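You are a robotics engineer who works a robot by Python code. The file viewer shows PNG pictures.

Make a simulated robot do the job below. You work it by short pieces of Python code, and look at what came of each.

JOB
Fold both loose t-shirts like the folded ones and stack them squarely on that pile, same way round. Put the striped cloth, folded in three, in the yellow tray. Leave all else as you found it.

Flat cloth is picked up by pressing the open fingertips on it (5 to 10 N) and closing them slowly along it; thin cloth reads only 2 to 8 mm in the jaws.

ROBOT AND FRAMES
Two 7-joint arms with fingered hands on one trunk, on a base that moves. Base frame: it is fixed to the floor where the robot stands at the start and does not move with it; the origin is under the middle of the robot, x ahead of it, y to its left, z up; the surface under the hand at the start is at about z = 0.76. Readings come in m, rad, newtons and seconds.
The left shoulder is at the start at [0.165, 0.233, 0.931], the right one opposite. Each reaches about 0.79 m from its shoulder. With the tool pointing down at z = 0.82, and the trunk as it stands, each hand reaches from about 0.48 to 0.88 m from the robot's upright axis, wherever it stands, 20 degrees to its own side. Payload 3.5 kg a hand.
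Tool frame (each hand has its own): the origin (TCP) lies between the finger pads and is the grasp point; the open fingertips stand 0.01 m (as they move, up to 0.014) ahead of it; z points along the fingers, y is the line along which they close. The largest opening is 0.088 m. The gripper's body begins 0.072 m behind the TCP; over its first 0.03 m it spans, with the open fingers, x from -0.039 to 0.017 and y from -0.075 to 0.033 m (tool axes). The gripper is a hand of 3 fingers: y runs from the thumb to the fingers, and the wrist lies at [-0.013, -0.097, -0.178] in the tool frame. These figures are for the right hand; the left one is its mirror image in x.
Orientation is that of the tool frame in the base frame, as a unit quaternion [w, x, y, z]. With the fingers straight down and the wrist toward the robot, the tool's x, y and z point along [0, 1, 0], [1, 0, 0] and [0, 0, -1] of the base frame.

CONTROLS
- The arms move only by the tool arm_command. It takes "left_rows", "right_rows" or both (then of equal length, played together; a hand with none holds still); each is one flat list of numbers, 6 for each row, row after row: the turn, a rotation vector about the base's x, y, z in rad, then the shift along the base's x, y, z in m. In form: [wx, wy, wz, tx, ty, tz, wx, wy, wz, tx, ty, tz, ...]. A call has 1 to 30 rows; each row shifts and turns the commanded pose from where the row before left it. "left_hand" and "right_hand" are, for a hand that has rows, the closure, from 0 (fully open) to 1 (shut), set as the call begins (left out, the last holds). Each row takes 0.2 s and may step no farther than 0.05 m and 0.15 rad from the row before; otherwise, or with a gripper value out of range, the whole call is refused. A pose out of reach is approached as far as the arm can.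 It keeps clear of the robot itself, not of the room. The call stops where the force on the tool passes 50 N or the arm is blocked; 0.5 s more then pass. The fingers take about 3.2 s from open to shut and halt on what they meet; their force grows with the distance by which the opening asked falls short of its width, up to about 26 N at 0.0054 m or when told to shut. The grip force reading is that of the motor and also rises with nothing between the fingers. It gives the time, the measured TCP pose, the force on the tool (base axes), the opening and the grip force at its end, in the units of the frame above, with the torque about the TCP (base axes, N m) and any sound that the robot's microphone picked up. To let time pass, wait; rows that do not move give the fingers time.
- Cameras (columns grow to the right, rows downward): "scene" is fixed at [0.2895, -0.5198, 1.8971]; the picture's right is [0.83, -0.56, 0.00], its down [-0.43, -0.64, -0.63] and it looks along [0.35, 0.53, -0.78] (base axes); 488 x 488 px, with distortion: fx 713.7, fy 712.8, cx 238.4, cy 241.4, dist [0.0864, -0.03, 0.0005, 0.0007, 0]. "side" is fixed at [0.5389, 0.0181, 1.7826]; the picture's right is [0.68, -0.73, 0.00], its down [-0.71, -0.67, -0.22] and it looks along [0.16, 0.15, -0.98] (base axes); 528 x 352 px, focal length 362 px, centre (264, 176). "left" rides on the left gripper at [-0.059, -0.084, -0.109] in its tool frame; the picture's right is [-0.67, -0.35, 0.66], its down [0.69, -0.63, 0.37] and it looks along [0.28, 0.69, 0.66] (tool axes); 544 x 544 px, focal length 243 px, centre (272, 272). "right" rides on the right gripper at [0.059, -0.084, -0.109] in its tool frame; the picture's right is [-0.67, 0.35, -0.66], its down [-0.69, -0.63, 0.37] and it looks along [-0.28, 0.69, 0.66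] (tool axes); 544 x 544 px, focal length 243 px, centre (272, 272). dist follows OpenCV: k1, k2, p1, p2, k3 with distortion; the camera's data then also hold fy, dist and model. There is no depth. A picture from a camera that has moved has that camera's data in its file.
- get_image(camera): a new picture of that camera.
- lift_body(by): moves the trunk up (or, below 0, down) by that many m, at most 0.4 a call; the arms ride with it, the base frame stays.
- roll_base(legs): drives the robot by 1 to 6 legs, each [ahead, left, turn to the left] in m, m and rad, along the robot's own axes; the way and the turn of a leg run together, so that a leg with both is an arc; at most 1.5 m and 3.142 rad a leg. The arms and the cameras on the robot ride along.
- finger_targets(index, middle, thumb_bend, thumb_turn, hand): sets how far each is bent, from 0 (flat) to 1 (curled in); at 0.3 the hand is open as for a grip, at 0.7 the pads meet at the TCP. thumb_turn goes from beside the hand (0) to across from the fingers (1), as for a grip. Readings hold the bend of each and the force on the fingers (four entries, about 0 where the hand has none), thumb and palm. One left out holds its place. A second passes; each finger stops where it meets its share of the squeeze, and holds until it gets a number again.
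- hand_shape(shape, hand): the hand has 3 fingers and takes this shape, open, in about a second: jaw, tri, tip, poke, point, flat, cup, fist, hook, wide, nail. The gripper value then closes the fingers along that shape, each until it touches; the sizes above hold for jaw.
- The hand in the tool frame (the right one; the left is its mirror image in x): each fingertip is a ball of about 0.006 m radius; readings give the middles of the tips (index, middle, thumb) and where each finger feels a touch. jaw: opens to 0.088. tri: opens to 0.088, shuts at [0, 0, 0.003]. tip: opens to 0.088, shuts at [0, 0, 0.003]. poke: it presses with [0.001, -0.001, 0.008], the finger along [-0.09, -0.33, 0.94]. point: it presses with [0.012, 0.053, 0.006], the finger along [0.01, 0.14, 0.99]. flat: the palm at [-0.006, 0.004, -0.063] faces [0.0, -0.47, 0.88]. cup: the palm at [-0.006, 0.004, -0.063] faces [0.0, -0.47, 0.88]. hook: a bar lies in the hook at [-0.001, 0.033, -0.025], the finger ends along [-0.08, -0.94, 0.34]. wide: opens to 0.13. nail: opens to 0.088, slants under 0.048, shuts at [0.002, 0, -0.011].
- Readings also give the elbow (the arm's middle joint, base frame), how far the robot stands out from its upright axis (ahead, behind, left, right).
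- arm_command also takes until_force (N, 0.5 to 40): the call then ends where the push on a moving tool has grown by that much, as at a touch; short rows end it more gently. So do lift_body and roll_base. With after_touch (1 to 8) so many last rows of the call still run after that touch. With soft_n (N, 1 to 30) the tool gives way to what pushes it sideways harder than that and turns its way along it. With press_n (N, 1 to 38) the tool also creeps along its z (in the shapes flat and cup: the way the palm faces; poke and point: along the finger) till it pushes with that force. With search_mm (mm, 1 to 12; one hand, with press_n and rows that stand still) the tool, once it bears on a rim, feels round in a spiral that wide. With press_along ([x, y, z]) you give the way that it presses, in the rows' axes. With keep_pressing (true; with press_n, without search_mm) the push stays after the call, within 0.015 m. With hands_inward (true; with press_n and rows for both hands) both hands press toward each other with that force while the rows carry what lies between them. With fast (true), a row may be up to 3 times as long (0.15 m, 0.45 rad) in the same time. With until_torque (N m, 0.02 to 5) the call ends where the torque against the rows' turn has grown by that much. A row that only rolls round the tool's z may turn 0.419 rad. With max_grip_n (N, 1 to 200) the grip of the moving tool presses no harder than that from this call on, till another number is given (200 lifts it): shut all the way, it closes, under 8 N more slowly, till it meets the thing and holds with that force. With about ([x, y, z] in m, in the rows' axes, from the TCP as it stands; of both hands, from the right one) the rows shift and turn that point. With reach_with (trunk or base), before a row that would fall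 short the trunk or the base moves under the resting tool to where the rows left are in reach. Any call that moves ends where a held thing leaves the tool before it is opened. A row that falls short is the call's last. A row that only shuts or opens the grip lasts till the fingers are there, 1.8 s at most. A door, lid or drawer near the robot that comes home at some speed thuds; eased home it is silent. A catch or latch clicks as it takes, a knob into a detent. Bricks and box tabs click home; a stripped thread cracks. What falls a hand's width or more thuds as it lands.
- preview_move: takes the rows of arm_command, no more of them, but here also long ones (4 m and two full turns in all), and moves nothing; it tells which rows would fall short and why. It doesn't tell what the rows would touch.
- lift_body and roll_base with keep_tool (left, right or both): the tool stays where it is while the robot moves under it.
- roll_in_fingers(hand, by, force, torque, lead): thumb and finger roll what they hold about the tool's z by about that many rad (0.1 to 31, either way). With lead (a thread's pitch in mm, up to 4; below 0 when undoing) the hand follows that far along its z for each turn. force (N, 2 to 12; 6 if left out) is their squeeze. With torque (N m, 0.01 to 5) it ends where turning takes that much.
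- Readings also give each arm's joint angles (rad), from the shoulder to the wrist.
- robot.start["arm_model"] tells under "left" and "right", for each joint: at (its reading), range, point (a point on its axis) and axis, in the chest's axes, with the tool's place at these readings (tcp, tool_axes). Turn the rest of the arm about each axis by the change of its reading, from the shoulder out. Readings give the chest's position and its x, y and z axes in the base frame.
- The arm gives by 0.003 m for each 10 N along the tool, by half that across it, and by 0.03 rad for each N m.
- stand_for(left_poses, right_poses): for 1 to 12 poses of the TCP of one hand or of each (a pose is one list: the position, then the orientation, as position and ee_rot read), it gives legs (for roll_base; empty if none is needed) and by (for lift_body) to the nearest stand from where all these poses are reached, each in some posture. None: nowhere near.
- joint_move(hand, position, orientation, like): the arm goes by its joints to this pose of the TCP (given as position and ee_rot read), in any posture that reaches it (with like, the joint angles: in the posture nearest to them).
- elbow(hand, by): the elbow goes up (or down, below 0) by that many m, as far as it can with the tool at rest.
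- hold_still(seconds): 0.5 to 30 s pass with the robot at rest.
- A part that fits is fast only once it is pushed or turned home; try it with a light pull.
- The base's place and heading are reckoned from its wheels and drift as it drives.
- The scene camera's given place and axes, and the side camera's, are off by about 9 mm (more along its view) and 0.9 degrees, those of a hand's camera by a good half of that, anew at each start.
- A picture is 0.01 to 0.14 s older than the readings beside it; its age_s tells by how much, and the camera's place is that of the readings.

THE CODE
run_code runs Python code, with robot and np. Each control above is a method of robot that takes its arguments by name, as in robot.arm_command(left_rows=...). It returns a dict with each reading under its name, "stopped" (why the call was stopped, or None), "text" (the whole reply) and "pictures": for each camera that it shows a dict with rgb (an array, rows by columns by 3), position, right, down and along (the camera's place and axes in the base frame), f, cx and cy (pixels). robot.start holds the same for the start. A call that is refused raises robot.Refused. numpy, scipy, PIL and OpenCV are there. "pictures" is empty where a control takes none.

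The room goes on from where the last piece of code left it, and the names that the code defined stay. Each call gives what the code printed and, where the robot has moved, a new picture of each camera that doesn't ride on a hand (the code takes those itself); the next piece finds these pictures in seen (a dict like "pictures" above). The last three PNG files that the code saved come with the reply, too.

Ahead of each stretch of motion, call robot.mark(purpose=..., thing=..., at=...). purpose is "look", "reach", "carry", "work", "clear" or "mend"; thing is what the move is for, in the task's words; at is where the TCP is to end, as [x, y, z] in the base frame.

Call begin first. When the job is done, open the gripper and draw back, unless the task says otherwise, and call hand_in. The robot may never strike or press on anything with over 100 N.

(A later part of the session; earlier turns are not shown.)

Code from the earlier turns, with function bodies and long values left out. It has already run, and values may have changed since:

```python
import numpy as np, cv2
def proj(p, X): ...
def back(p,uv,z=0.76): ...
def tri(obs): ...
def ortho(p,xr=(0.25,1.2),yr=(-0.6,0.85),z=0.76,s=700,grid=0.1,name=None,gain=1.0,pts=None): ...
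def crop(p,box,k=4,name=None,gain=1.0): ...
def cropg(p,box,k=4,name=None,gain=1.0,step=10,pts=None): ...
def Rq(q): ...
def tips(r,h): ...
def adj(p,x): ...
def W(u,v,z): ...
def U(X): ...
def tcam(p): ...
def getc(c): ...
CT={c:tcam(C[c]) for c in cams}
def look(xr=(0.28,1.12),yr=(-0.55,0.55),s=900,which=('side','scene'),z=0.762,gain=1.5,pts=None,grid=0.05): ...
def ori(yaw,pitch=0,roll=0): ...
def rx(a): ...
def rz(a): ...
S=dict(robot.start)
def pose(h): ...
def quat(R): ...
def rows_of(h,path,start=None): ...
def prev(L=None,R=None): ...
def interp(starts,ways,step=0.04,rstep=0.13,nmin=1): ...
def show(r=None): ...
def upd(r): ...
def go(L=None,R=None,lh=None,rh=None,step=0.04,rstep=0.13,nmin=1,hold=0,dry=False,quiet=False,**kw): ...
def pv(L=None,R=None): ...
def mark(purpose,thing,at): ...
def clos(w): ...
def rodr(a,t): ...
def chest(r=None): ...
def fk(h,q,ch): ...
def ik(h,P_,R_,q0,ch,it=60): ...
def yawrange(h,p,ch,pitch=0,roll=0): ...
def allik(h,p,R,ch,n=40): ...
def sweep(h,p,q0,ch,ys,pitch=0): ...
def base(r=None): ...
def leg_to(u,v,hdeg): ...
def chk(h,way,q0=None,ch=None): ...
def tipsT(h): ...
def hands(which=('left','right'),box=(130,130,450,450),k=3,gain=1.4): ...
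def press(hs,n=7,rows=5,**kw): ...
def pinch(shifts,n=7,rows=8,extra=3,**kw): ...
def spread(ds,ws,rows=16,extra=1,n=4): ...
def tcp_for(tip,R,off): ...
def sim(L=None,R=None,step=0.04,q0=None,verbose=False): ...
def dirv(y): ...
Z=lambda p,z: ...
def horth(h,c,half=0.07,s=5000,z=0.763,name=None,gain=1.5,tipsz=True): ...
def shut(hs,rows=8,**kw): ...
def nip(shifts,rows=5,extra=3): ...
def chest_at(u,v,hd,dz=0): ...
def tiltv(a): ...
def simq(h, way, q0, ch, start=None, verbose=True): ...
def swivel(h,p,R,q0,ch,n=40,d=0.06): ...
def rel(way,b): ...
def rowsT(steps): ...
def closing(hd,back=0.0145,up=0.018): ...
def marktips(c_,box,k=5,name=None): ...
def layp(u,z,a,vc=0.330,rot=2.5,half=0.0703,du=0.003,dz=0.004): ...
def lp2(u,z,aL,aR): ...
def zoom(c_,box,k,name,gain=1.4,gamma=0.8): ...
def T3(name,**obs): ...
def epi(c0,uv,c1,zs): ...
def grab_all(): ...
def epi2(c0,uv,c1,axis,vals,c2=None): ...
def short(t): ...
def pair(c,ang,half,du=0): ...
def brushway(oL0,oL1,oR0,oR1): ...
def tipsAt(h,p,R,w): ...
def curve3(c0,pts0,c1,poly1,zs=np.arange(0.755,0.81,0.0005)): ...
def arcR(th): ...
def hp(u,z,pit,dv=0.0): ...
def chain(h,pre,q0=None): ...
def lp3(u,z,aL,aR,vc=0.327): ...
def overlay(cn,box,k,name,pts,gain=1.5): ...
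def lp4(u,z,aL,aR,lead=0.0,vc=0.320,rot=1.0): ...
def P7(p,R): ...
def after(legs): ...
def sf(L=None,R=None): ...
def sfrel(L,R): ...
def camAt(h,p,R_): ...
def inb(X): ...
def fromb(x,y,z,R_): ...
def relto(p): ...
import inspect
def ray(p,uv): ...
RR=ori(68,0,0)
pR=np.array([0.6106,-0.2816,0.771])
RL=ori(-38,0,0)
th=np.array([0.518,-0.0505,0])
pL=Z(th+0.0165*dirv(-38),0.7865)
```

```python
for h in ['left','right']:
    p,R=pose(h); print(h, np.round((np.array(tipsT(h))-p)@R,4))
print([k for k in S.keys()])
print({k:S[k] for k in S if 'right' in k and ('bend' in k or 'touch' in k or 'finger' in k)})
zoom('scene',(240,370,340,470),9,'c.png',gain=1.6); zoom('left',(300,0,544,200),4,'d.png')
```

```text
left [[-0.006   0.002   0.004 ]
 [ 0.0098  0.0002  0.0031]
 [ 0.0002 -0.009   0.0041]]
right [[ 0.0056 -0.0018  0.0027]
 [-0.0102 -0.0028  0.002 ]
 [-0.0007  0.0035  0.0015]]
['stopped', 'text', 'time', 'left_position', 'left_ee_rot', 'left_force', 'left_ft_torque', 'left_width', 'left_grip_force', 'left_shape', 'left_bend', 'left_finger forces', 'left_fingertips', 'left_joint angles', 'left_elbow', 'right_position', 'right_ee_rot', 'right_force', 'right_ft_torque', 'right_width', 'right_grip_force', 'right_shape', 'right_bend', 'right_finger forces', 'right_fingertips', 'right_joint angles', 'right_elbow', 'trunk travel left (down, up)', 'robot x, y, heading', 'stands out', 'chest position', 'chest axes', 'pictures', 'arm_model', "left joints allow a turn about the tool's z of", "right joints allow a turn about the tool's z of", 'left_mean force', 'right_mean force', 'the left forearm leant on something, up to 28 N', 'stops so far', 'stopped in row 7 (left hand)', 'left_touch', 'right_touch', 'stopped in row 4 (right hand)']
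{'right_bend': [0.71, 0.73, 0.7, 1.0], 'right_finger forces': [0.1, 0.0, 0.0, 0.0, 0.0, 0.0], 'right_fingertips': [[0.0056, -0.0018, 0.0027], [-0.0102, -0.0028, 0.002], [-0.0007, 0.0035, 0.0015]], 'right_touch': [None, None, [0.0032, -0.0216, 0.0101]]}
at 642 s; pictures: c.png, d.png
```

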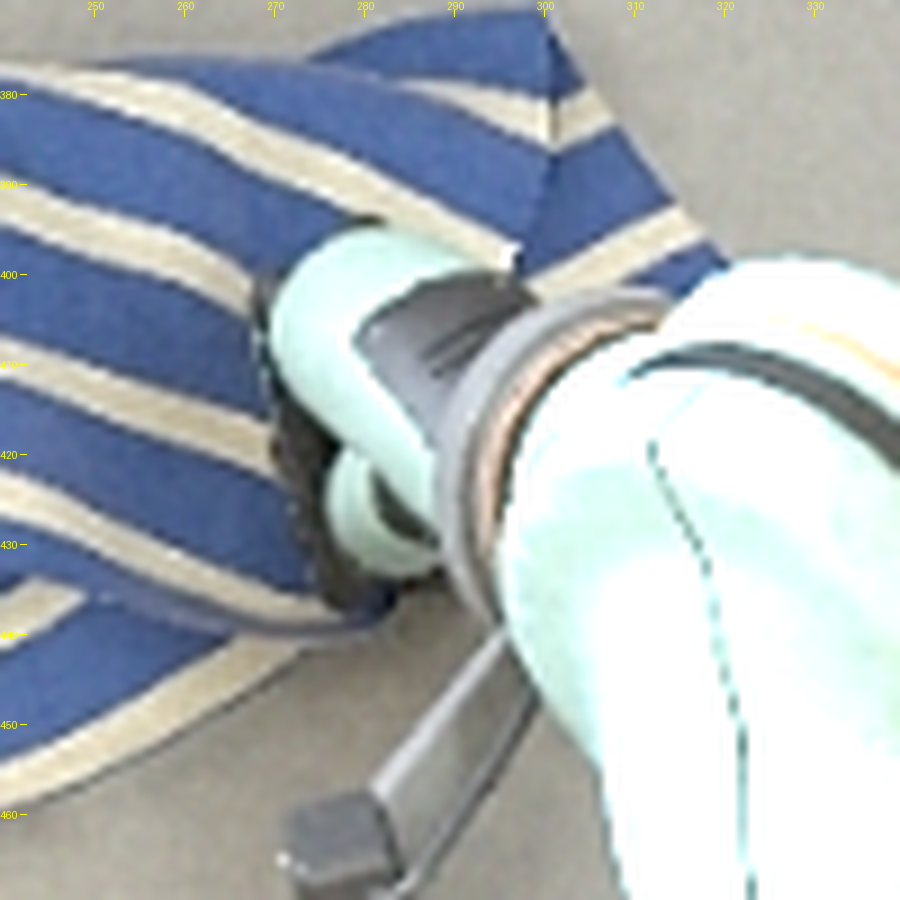

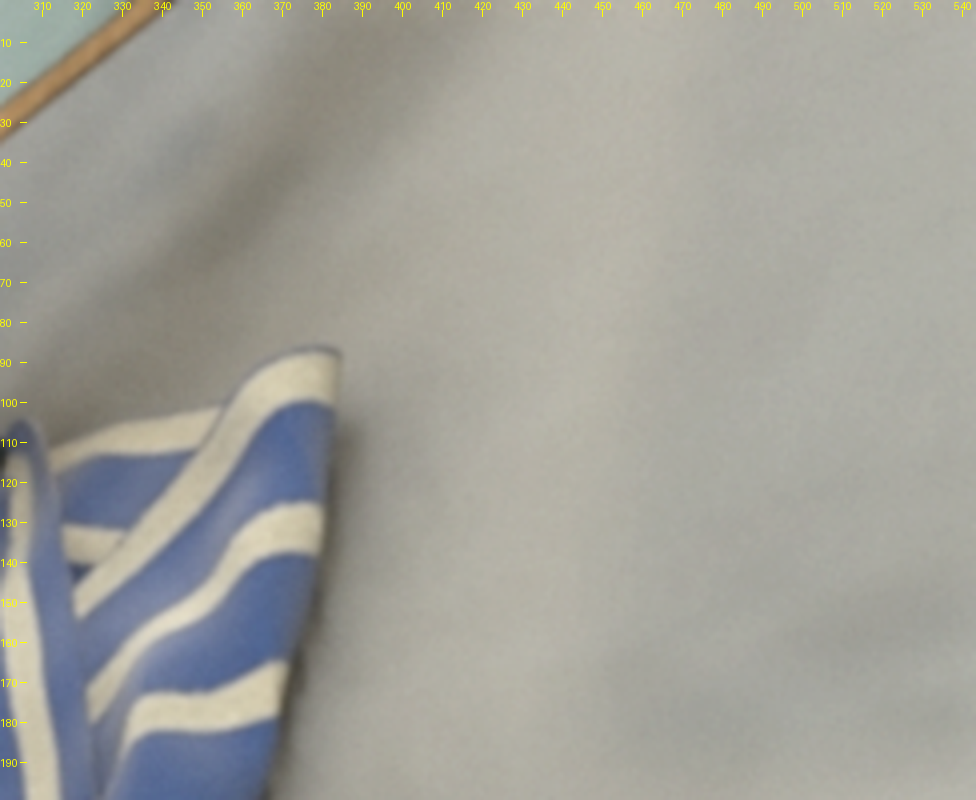

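```python
pl,Rl=pose('left'); pr,Rr=pose('right')
mark('work','striped cloth',(0.61,-0.275,0.81))
go(L=[(pl+np.array([0.002,0.002,0.025]),Rl)],R=[(pr+np.array([0,0,0.04]),Rr)],step=0.008)
grab_all(); zoom('right',(100,150,400,450),3,'a.png',gain=1.5); zoom('scene',(120,330,350,480),4,'c.png',gain=1.6); zoom('left',(200,60,450,400),3,'b.png',gain=1.5)
print(S['right_fingertips'],S['left_fingertips'])
```

```text
t=643.7 stopped=None
 left: p=[ 0.5283 -0.0559  0.8112] F=[0.5 0.1 0.2] w=0.0000 g=25.9 ff=[0.0, 0.0, 0.0, 0.1, 0.1, 0.1] elb=[0.336 0.271 0.953] q=[ 1.65  1.35 -0.92  2.18  1.74 -1.38  1.03]
 right: p=[ 0.613  -0.2732  0.8081] F=[-0.4 -0.7 -0.2] w=0.0000 g=3.0 ff=[0.0, 0.1, 0.0, 0.1, 0.0, 0.0] elb=[ 0.402 -0.557  0.87 ] q=[ 1.55  0.85 -0.6   1.58  1.98 -1.68  0.26] ["left joints allow a turn about the tool's z of: [1.571, -2.269]", "right joints allow a turn about the tool's z of: [2.618, -1.222]", 'stops so far: 1']
[[0.0076, 0.0001, 0.0033], [-0.0079, -0.0073, -0.0018], [-0.0001, 0.0026, -0.0015]] [[-0.006, 0.002, 0.004], [0.0098, 0.0002, 0.0031], [0.0002, -0.009, 0.0041]]
at 644 s; pictures: scene, side, a.png, c.png, b.png
```

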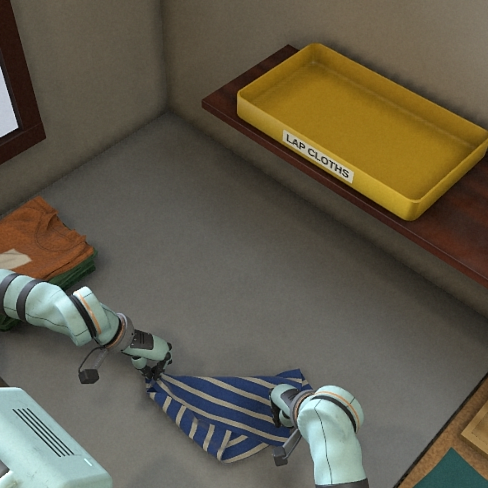

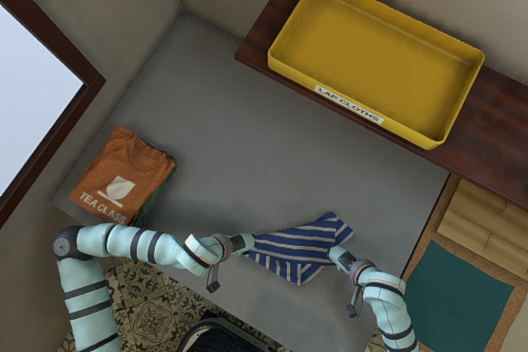

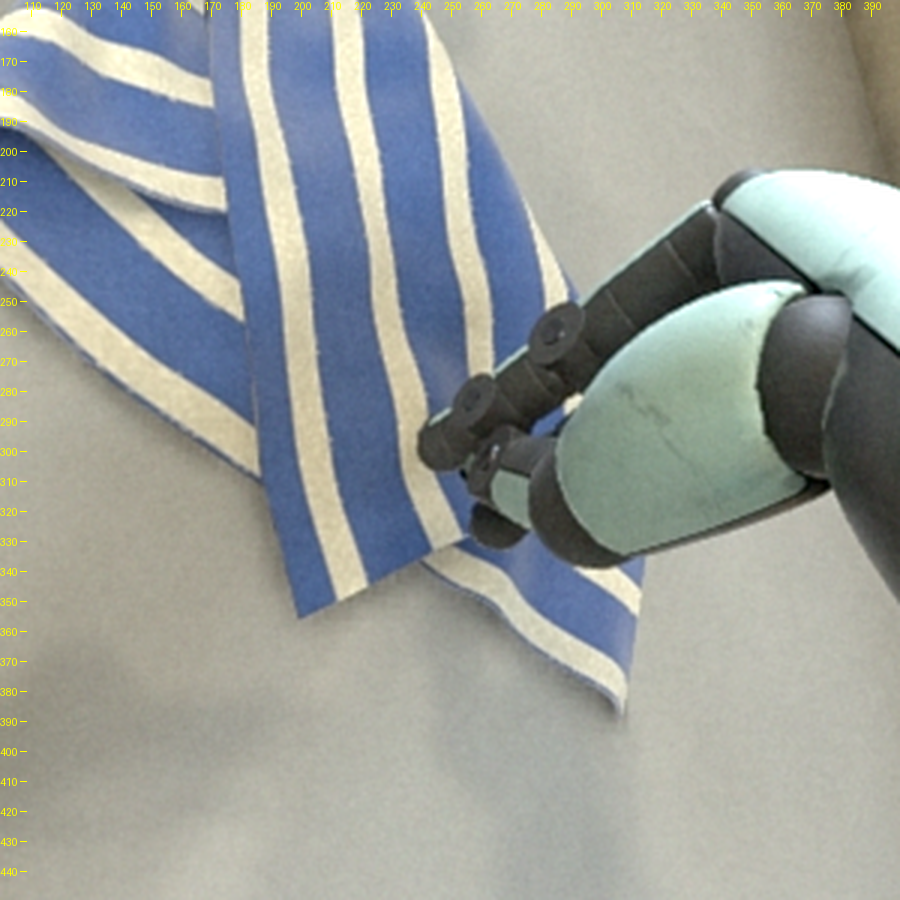

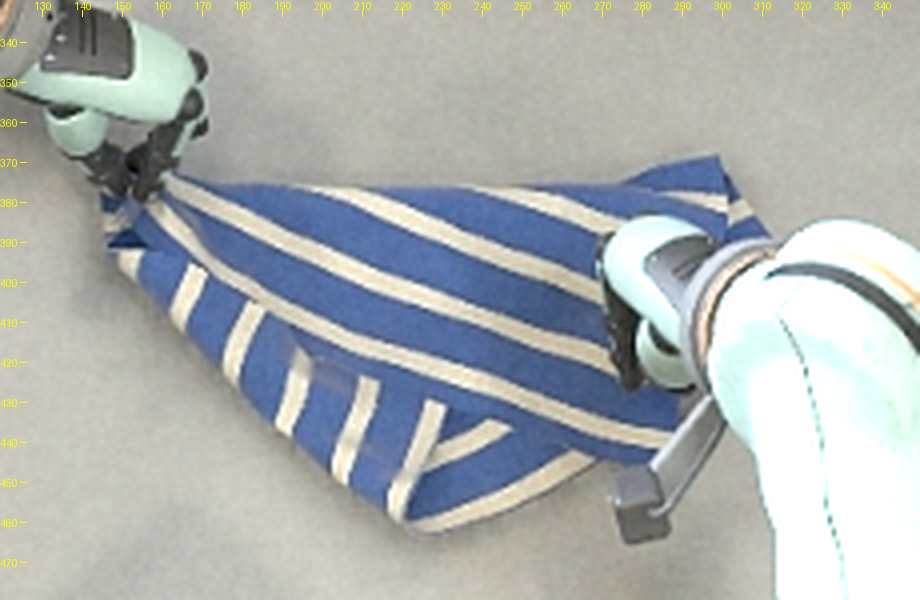

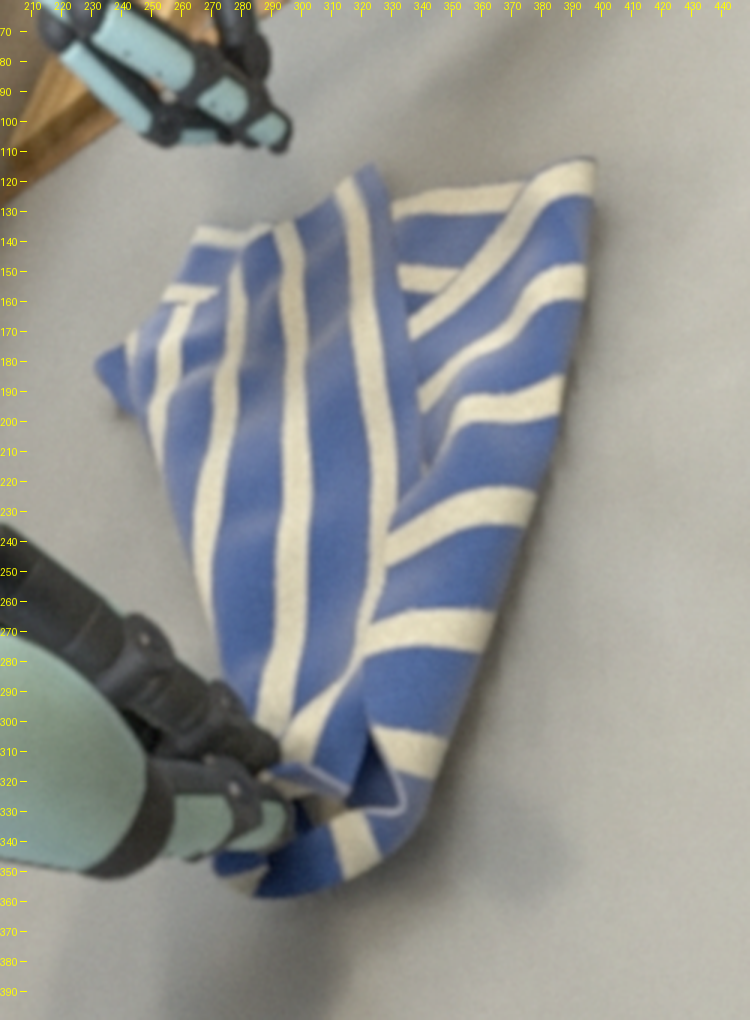

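```python
T3('B',right=(199,355),left=(323.5,114.5))
T3('BC s1',right=(216,347),left=(314,120))
T3('BC s2',right=(248,331),left=(294,135))
T3('ABxCD',right=(186,310),left=(329,130))
zoom('left',(250,90,380,180),8,'b.png',gain=1.5); zoom('side',(290,200,370,290),10,'a.png',gain=1.5)
horth('right',(0.61,-0.27),half=0.06,s=7000,name='c.png',z=0.772)
```

```text
B [ 0.6055 -0.295   0.7606] [0.0001 0.0001]
BC s1 [ 0.6145 -0.2883  0.7638] [0.0002 0.0002]
BC s2 [ 0.6357 -0.272   0.7676] [0.0001 0.0001]
ABxCD [ 0.5903 -0.2685  0.7588] [0.0004 0.0004]
at 647 s; pictures: b.png, a.png, c.png
```

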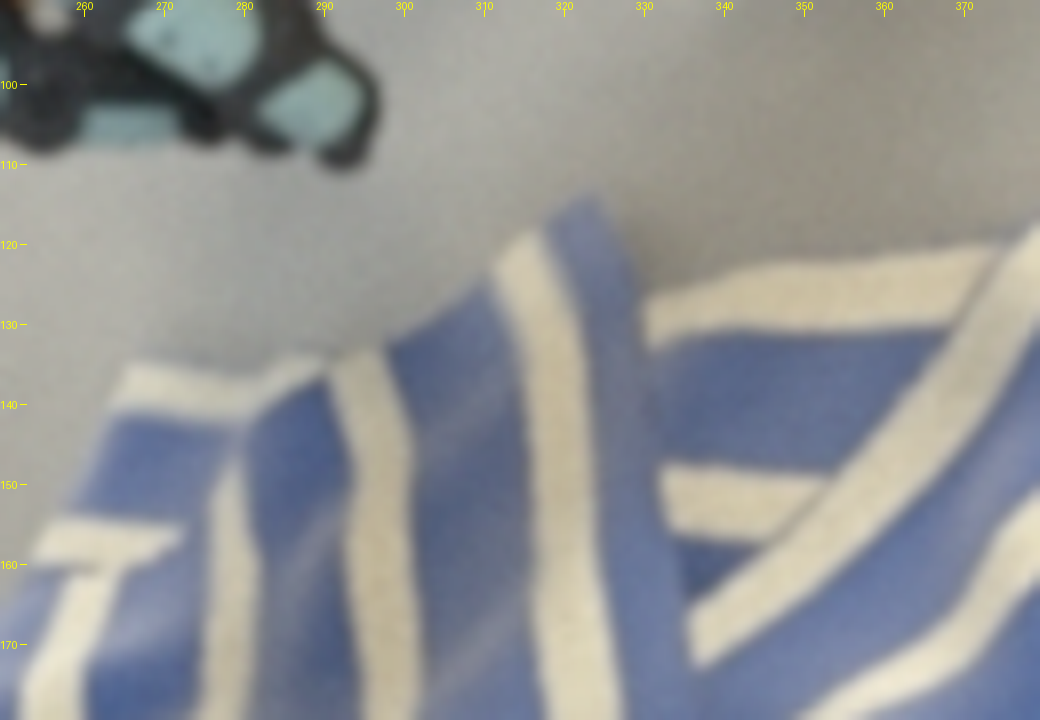

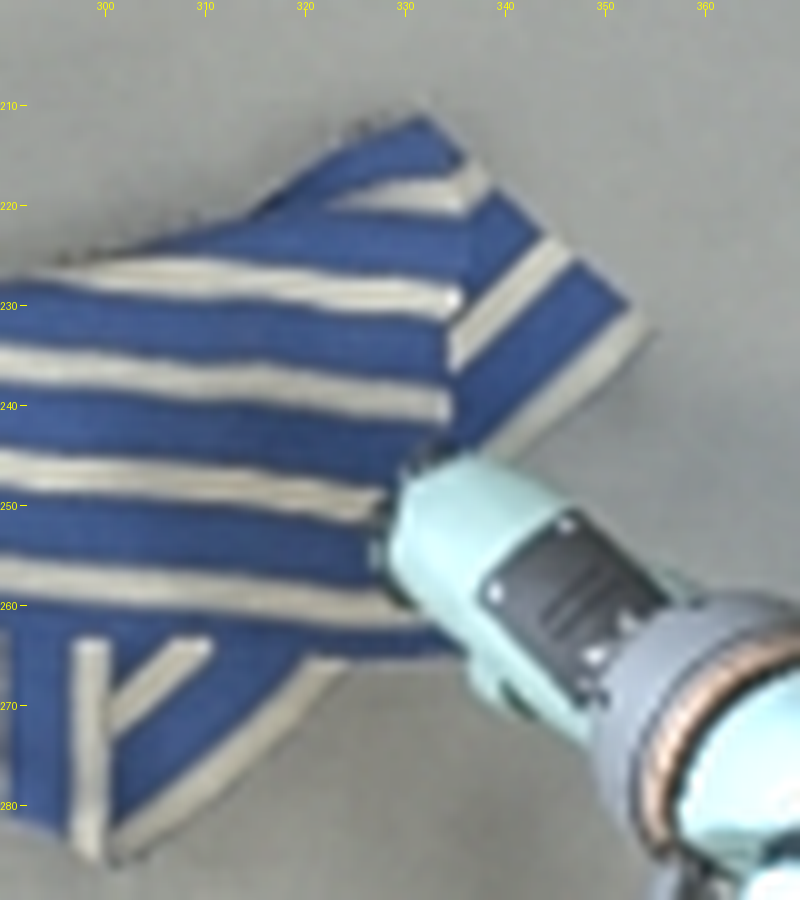

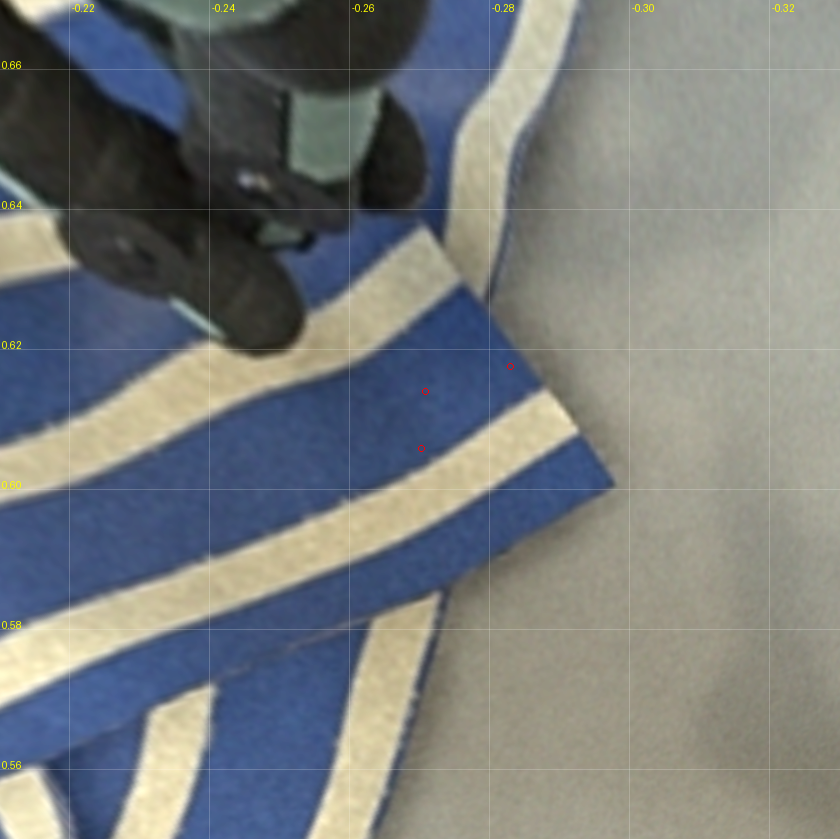

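```python
print(S['left_bend'],S['right_bend'])
R0=ori(72,-10,0)
t0=np.array(tipsAt('right',np.zeros(3),R0,0.04)); fm=(t0[0]+t0[1])/2
fc=np.array([0.6075,-0.2845,0.7675]); p0=fc-fm
print(p0,np.round(tipsAt('right',p0,R0,0.04),4))
R1_=ori(60,-10,0); t1=np.array(tipsAt('right',np.zeros(3),R1_,0.04)); fm1=(t1[0]+t1[1])/2
p1=fc+0.06*dirv(-150)-fm1
sim(None,[(p0+np.array([0,0,0.012]),R0),(p0,R0),(p1,R1_)])
mark('mend','striped cloth',tuple(p0))
go(R=[(p0+np.array([0,0,0.010]),R0)],rh=clos(0.04),step=0.008,nmin=7)
grab_all(); horth('right',(0.605,-0.29),half=0.05,s=8000,name='c.png')
print(S['right_fingertips'])
```

```text
[0.7, 0.71, 0.7, 1.0] [0.7, 0.75, 0.75, 1.0]
[ 0.5977 -0.3082  0.7751] [[ 0.6008 -0.2823  0.7675]
 [ 0.6142 -0.2867  0.7675]
 [ 0.5895 -0.3335  0.7767]]
 right: maxerr 0.000 elbow zmin 0.871 v[-0.62,-0.56] end [ 0.36 -0.62  0.88] wrist zmin 0.97 zmax 0.98 umax 0.59 vmax -0.37 qend [ 1.43  1.08 -0.66  1.91  1.99 -1.72  0.54] q4[1.56,1.91]
5 rows: every row is in reach
t=651.4 stopped=None
 left: p=[ 0.5279 -0.0555  0.8114] F=[ 1.  -0.2  0.2] w=0.0000 g=26.0 ff=[0.0, 0.0, 0.0, 0.0, 0.0, 0.0] elb=[0.335 0.272 0.953] q=[ 1.65  1.35 -0.92  2.18  1.74 -1.38  1.03]
 right: p=[ 0.5974 -0.3096  0.7854] F=[-0.2 -0.1  0.6] w=0.0394 g=0.1 ff=[0.1, 0.1, 0.0, 0.0, 0.0, 0.0] elb=[ 0.398 -0.569  0.881] q=[ 1.57  0.91 -0.69  1.59  2.07 -1.82  0.26] ["right joints allow a turn about the tool's z of: [2.793, -1.047]", 'stops so far: 1']
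[[0.006, 0.026, 0.004], [-0.0098, 0.0257, 0.0034], [-0.0006, -0.0271, 0.002]]
at 652 s; pictures: scene, side, c.png
```

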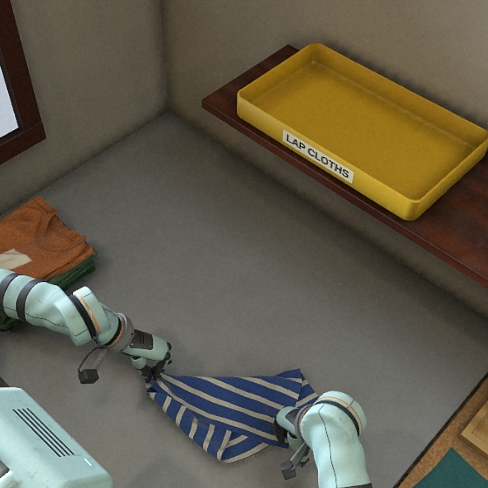

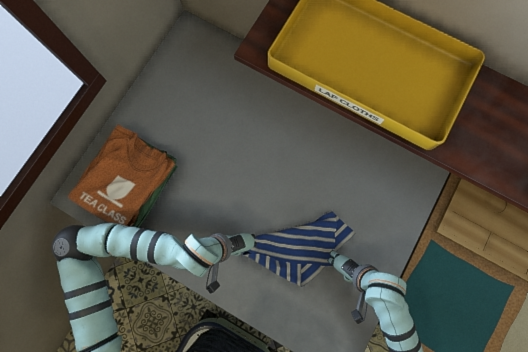

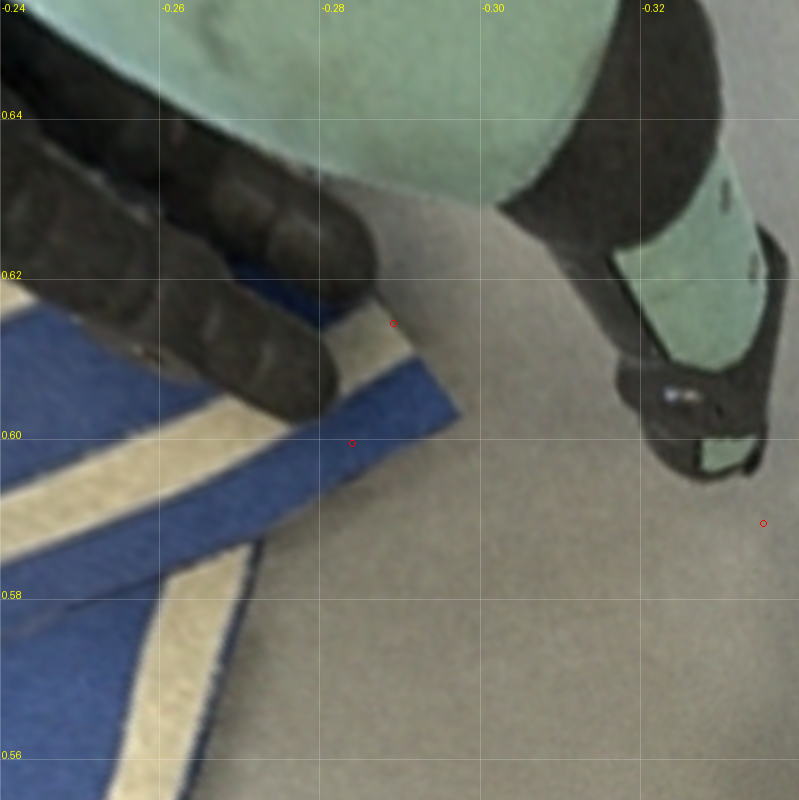

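```python
p0b=p0+np.array([0.0012,0.003,0])
go(R=[(p0b,R0)],press_n=4,press_along=[0,0,-1],hold=3,step=0.005)
pr,_=pose('right'); pl,Rl=pose('left')
p1=Z(p0b+fm+0.06*dirv(-150)-fm1,pr[2]-0.0008)
mark('mend','striped cloth',tuple(p1))
go(L=[(pl+np.array([-0.004,-0.010,-0.006]),Rl)],R=[(p1,R1_)],step=0.008)
grab_all(); horth('right',(0.575,-0.30),half=0.08,s=5000,name='c.png'); look((0.45,0.76),(-0.38,0.0),s=2500,which=('side',))
```

```text
t=656.1 stopped=None
 left: p=[ 0.5277 -0.0555  0.8114] F=[ 1.  -0.2  0.2] w=0.0000 g=26.3 ff=[0.1, 0.1, 0.0, 0.0, 0.1, 0.0] elb=[0.336 0.272 0.953] q=[ 1.65  1.35 -0.92  2.18  1.74 -1.38  1.03]
 right: p=[ 0.5993 -0.3048  0.7756] F=[-1.  -1.4  4.7] w=0.0396 g=0.0 ff=[0.1, 0.0, 0.1, 0.0, 0.0, 0.0] elb=[ 0.399 -0.566  0.874] q=[ 1.56  0.89 -0.69  1.58  2.05 -1.8   0.23] ["right joints allow a turn about the tool's z of: [2.793, -1.047]", 'stops so far: 1']
t=658.2 stopped=None
 left: p=[ 0.524  -0.0646  0.805 ] F=[ 0.4 -0.3  1.2] w=0.0000 g=26.3 ff=[0.0, 0.0, 0.0, 0.0, 0.0, 0.0] elb=[0.341 0.267 0.949] q=[ 1.65  1.32 -0.93  2.19  1.71 -1.38  1.07]
 right: p=[ 0.5428 -0.3318  0.7757] F=[0.3 1.4 6.2] w=0.0396 g=0.1 ff=[0.0, 0.1, 0.1, 0.0, 0.0, 0.0] elb=[ 0.362 -0.621  0.881] q=[ 1.45  1.09 -0.67  1.92  1.99 -1.71  0.55] ["left joints allow a turn about the tool's z of: [1.571, -2.269]", "right joints allow a turn about the tool's z of: [2.618, -1.222]", 'stops so far: 1']
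at 659 s; pictures: scene, side, c.png, o_side.png
```

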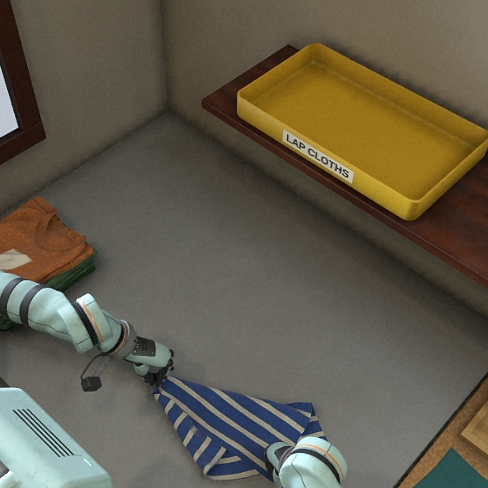

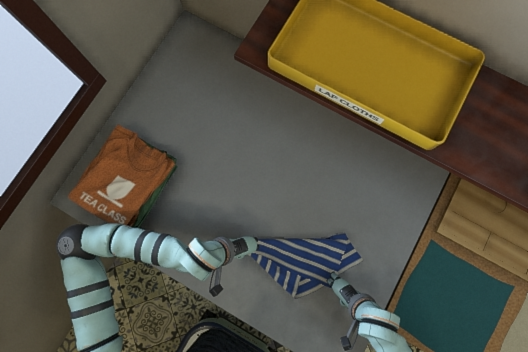

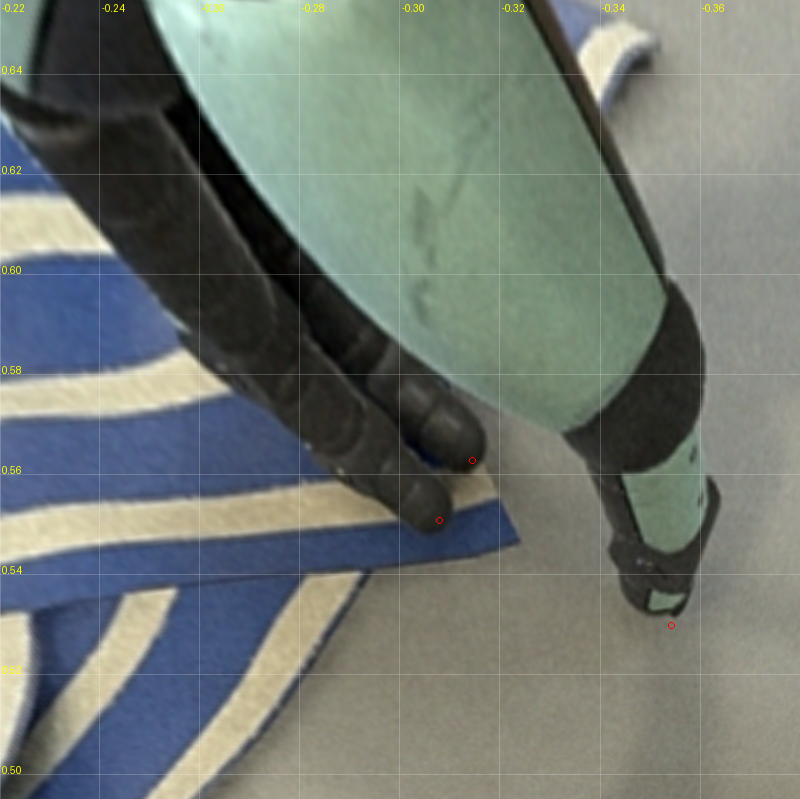

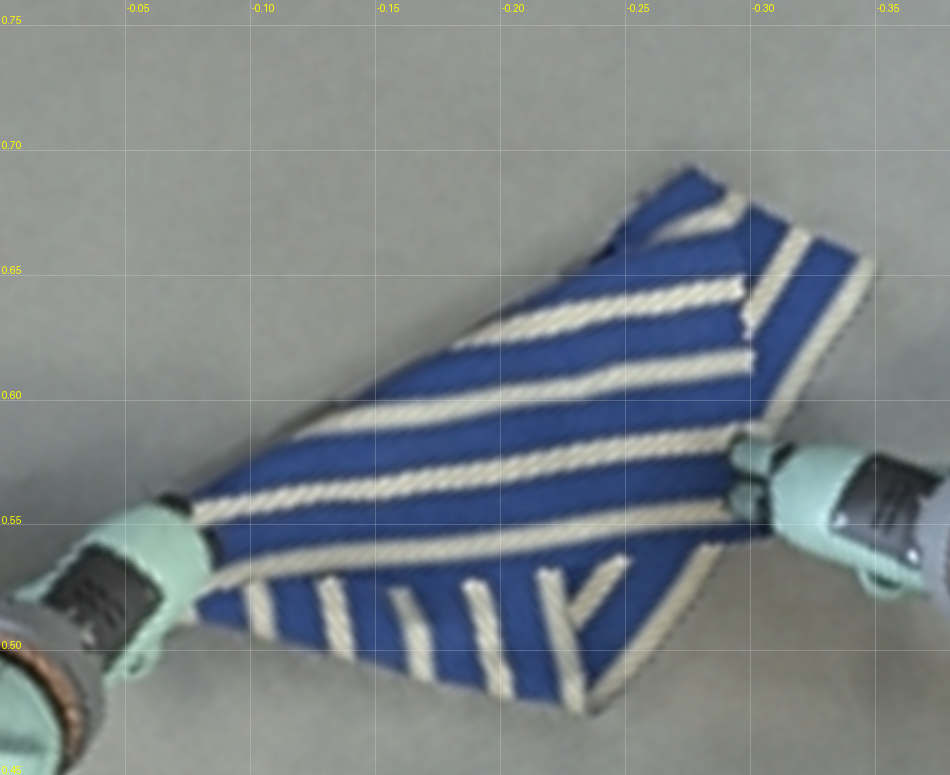

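```python
r=robot.get_image(camera='right')
print(r.keys())
print(S['text'])
print(S['right_touch'],S['left_touch'])
print(np.round(tipsT('right'),4))
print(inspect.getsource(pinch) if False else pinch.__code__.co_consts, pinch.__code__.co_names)
```

```text
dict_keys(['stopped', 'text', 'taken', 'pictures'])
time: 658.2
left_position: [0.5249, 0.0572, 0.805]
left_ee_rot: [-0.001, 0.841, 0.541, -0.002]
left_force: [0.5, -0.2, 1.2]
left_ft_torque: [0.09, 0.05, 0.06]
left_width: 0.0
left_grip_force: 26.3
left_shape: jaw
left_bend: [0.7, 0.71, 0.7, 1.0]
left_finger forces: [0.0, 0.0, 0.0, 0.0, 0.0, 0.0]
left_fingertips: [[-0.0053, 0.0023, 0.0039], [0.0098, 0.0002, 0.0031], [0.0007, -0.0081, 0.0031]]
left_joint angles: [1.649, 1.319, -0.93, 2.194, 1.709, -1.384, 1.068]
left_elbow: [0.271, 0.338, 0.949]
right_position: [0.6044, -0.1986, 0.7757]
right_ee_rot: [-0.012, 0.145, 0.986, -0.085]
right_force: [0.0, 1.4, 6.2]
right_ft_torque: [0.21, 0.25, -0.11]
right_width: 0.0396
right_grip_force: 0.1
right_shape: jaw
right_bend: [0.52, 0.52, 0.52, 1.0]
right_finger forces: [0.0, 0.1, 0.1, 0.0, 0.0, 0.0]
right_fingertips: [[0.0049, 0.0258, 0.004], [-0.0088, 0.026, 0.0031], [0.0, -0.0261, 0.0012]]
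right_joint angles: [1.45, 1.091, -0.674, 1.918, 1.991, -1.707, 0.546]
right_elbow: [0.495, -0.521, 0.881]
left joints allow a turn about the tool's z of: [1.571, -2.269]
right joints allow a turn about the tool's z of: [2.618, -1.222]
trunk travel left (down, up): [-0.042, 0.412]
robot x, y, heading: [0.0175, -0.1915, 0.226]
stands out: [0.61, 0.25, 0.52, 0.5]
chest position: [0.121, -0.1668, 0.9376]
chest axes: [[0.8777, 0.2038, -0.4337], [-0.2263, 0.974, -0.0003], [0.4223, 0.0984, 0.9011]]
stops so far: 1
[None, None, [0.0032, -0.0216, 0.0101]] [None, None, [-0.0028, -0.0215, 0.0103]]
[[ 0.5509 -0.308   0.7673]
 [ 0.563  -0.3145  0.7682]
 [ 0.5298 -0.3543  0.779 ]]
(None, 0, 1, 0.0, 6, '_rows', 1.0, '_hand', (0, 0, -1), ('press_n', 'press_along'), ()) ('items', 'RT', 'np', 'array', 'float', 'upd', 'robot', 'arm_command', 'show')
at 659 s; pictures: none, as the robot has not moved
```

```python
pl,Rl=pose('left'); pin=np.array([0.557,-0.311,0.762])
def arcA(z,d=0.2505,u=0.526):
    return np.array([u,pin[1]+np.sqrt(d*d-(z-pin[2])**2-(u-pin[0])**2),z])
wl=[(arcA(0.85),ori(-40,3)),(arcA(0.89),ori(-42,6)),(arcA(0.92),ori(-44,8))]
sim(wl,None)
mark('mend','striped cloth',tuple(wl[-1][0]))
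go(L=wl,step=0.02)
grab_all(); zoom('right',(0,0,400,450),2,'c.png'); look((0.43,0.76),(-0.38,0.0),s=2500,which=('side',)); zoom('scene',(120,300,350,488),4,'a.png',gain=1.6)
```

```text
left: maxerr 0.000 elbow zmin 0.954 v[0.23,0.26] end [0.37 0.23 0.99] wrist zmin 1.00 zmax 1.08 umax 0.45 vmax 0.00 qend [ 1.89  1.21 -0.86  2.08  1.88 -1.45  1.03] q4[2.08,2.16]
5 rows: every row is in reach
t=660.9 stopped=None
 left: p=[ 0.5261 -0.1204  0.9203] F=[ 0.6  0.3 -0.1] w=0.0000 g=26.3 ff=[0.0, 0.0, 0.1, 0.0, 0.1, 0.0] elb=[0.368 0.233 0.989] q=[ 1.9   1.22 -0.85  2.09  1.89 -1.46  1.04]
 right: p=[ 0.5424 -0.3326  0.7759] F=[ 0.2 -0.3  6.9] w=0.0396 g=0.0 ff=[0.0, 0.1, 0.0, 0.0, 0.0, 0.0] elb=[ 0.362 -0.621  0.882] q=[ 1.45  1.09 -0.67  1.92  1.99 -1.71  0.55] ["left joints allow a turn about the tool's z of: [1.396, -1.92]", 'stops so far: 1']
at 661 s; pictures: scene, side, c.png, o_side.png, a.png
```

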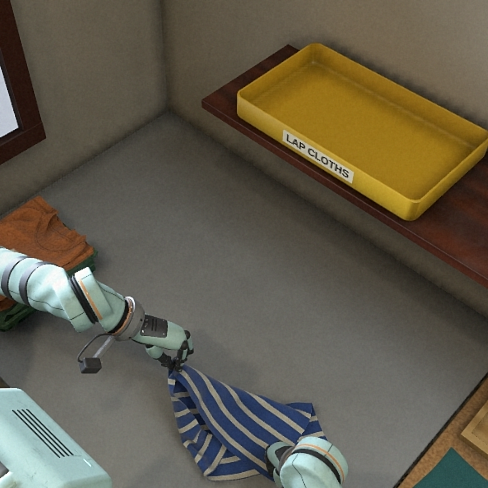

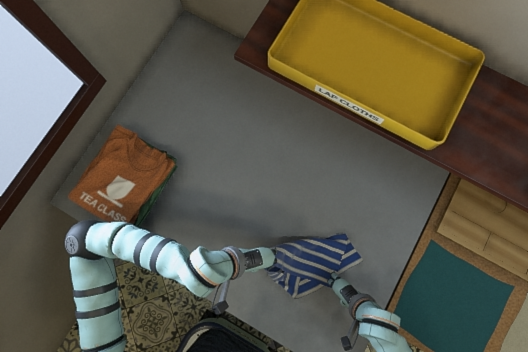

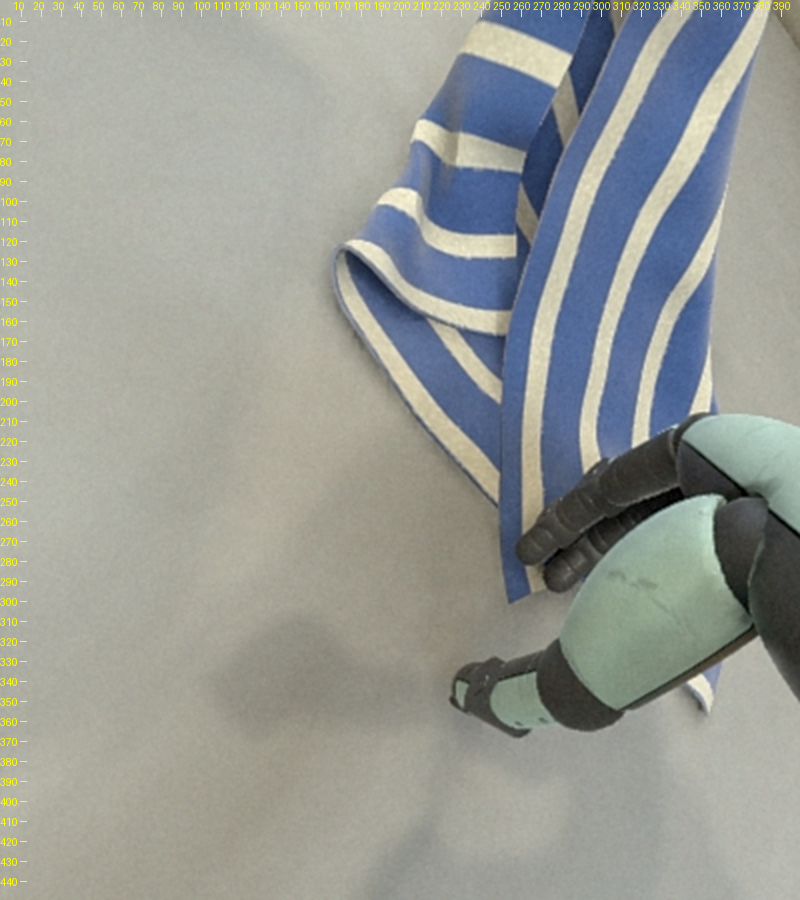

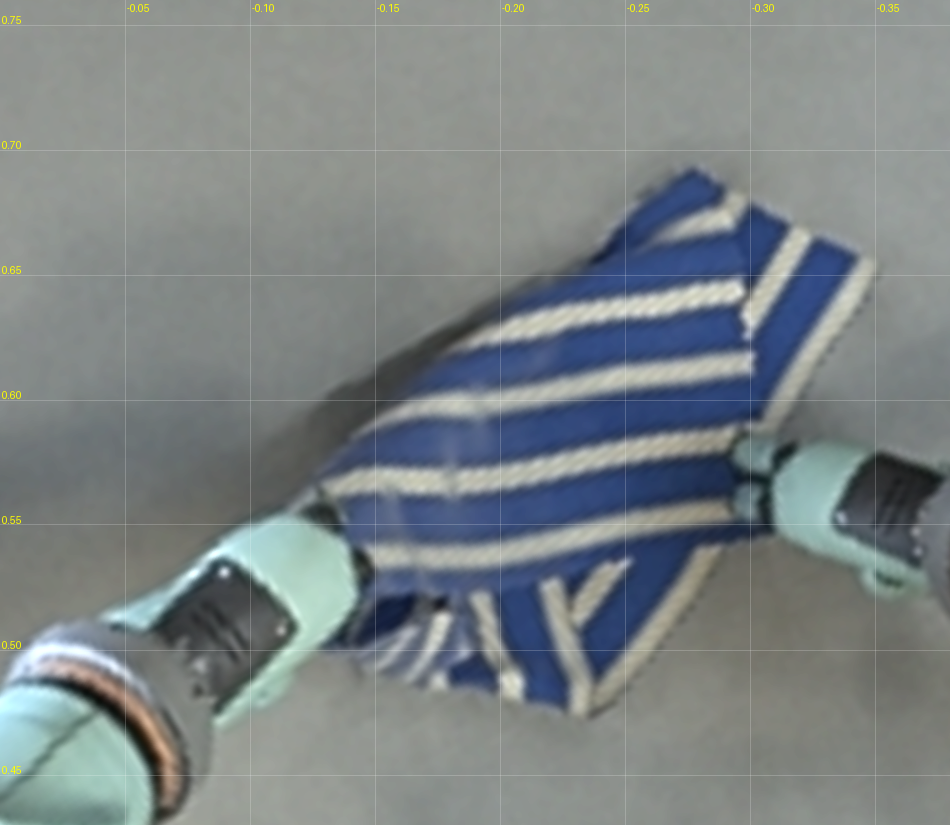

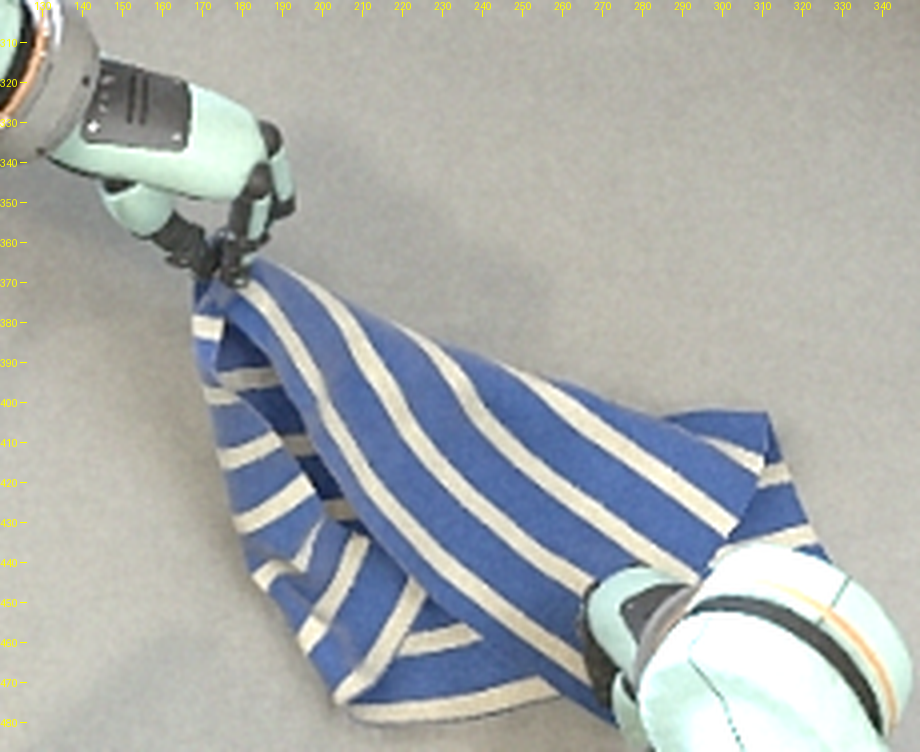

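```python
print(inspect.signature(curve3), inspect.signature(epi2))
def curveX(c1,pts1,c2,poly2):
    poly2=np.array(poly2,float); dense=np.concatenate([np.linspace(poly2[i],poly2[i+1],30) for i in range(len(poly2)-1)])
    out=[]
    for q in pts1:
        best=None
        for d in dense:
            X,res=tri([(CT[c1],np.array(q,float)),(CT[c2],d)])
            e=np.sum(res)
            if best is None or e<best[0]: best=(e,X,d)
        print(q,np.round(best[1],4),round(best[0],4),np.round(best[2],1)); out.append(best[1])
    return np.array(out)
edge_r=[(254,300),(249,250),(251,200),(255,160),(267,115),(280,75),(295,42),(306,15)]
edge_s=[(177,378),(187,386),(194,400),(203,420),(214,437),(226,449),(240,459),(260,472),(272,480),(281,486)]
E=curveX('right',edge_r,'scene',edge_s)
T3('nearD',right=(252,165),scene=(226,449))
zoom('left',(150,100,500,480),3,'b.png',gain=1.5)
```

```text
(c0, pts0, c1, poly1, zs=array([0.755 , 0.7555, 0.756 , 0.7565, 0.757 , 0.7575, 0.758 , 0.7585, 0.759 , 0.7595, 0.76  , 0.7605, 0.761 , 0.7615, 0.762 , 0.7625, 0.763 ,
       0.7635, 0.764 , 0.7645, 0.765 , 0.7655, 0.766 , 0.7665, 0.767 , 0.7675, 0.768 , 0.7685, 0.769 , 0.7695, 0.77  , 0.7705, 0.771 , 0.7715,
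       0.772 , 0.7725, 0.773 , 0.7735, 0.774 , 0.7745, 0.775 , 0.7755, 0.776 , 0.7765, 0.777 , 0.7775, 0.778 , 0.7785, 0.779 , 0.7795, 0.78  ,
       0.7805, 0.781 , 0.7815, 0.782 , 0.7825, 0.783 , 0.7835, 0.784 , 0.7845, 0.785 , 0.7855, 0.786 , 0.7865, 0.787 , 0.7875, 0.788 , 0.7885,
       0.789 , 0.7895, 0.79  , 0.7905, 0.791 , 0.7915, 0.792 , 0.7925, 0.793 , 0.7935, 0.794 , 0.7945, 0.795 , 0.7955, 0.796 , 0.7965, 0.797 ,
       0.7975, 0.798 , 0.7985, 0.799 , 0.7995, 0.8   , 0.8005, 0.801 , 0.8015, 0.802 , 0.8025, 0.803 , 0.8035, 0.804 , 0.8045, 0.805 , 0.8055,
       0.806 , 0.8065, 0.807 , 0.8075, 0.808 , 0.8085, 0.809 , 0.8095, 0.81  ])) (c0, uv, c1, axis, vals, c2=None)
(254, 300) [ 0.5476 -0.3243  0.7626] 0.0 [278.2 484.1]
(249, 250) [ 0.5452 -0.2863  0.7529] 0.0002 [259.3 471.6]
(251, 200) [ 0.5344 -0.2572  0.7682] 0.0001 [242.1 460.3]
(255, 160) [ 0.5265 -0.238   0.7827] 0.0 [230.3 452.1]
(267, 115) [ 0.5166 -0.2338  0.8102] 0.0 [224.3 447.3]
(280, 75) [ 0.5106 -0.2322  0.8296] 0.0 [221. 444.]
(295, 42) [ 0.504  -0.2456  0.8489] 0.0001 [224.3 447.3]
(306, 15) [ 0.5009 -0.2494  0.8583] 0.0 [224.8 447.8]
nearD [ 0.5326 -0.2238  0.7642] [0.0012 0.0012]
at 661 s; pictures: b.png
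```

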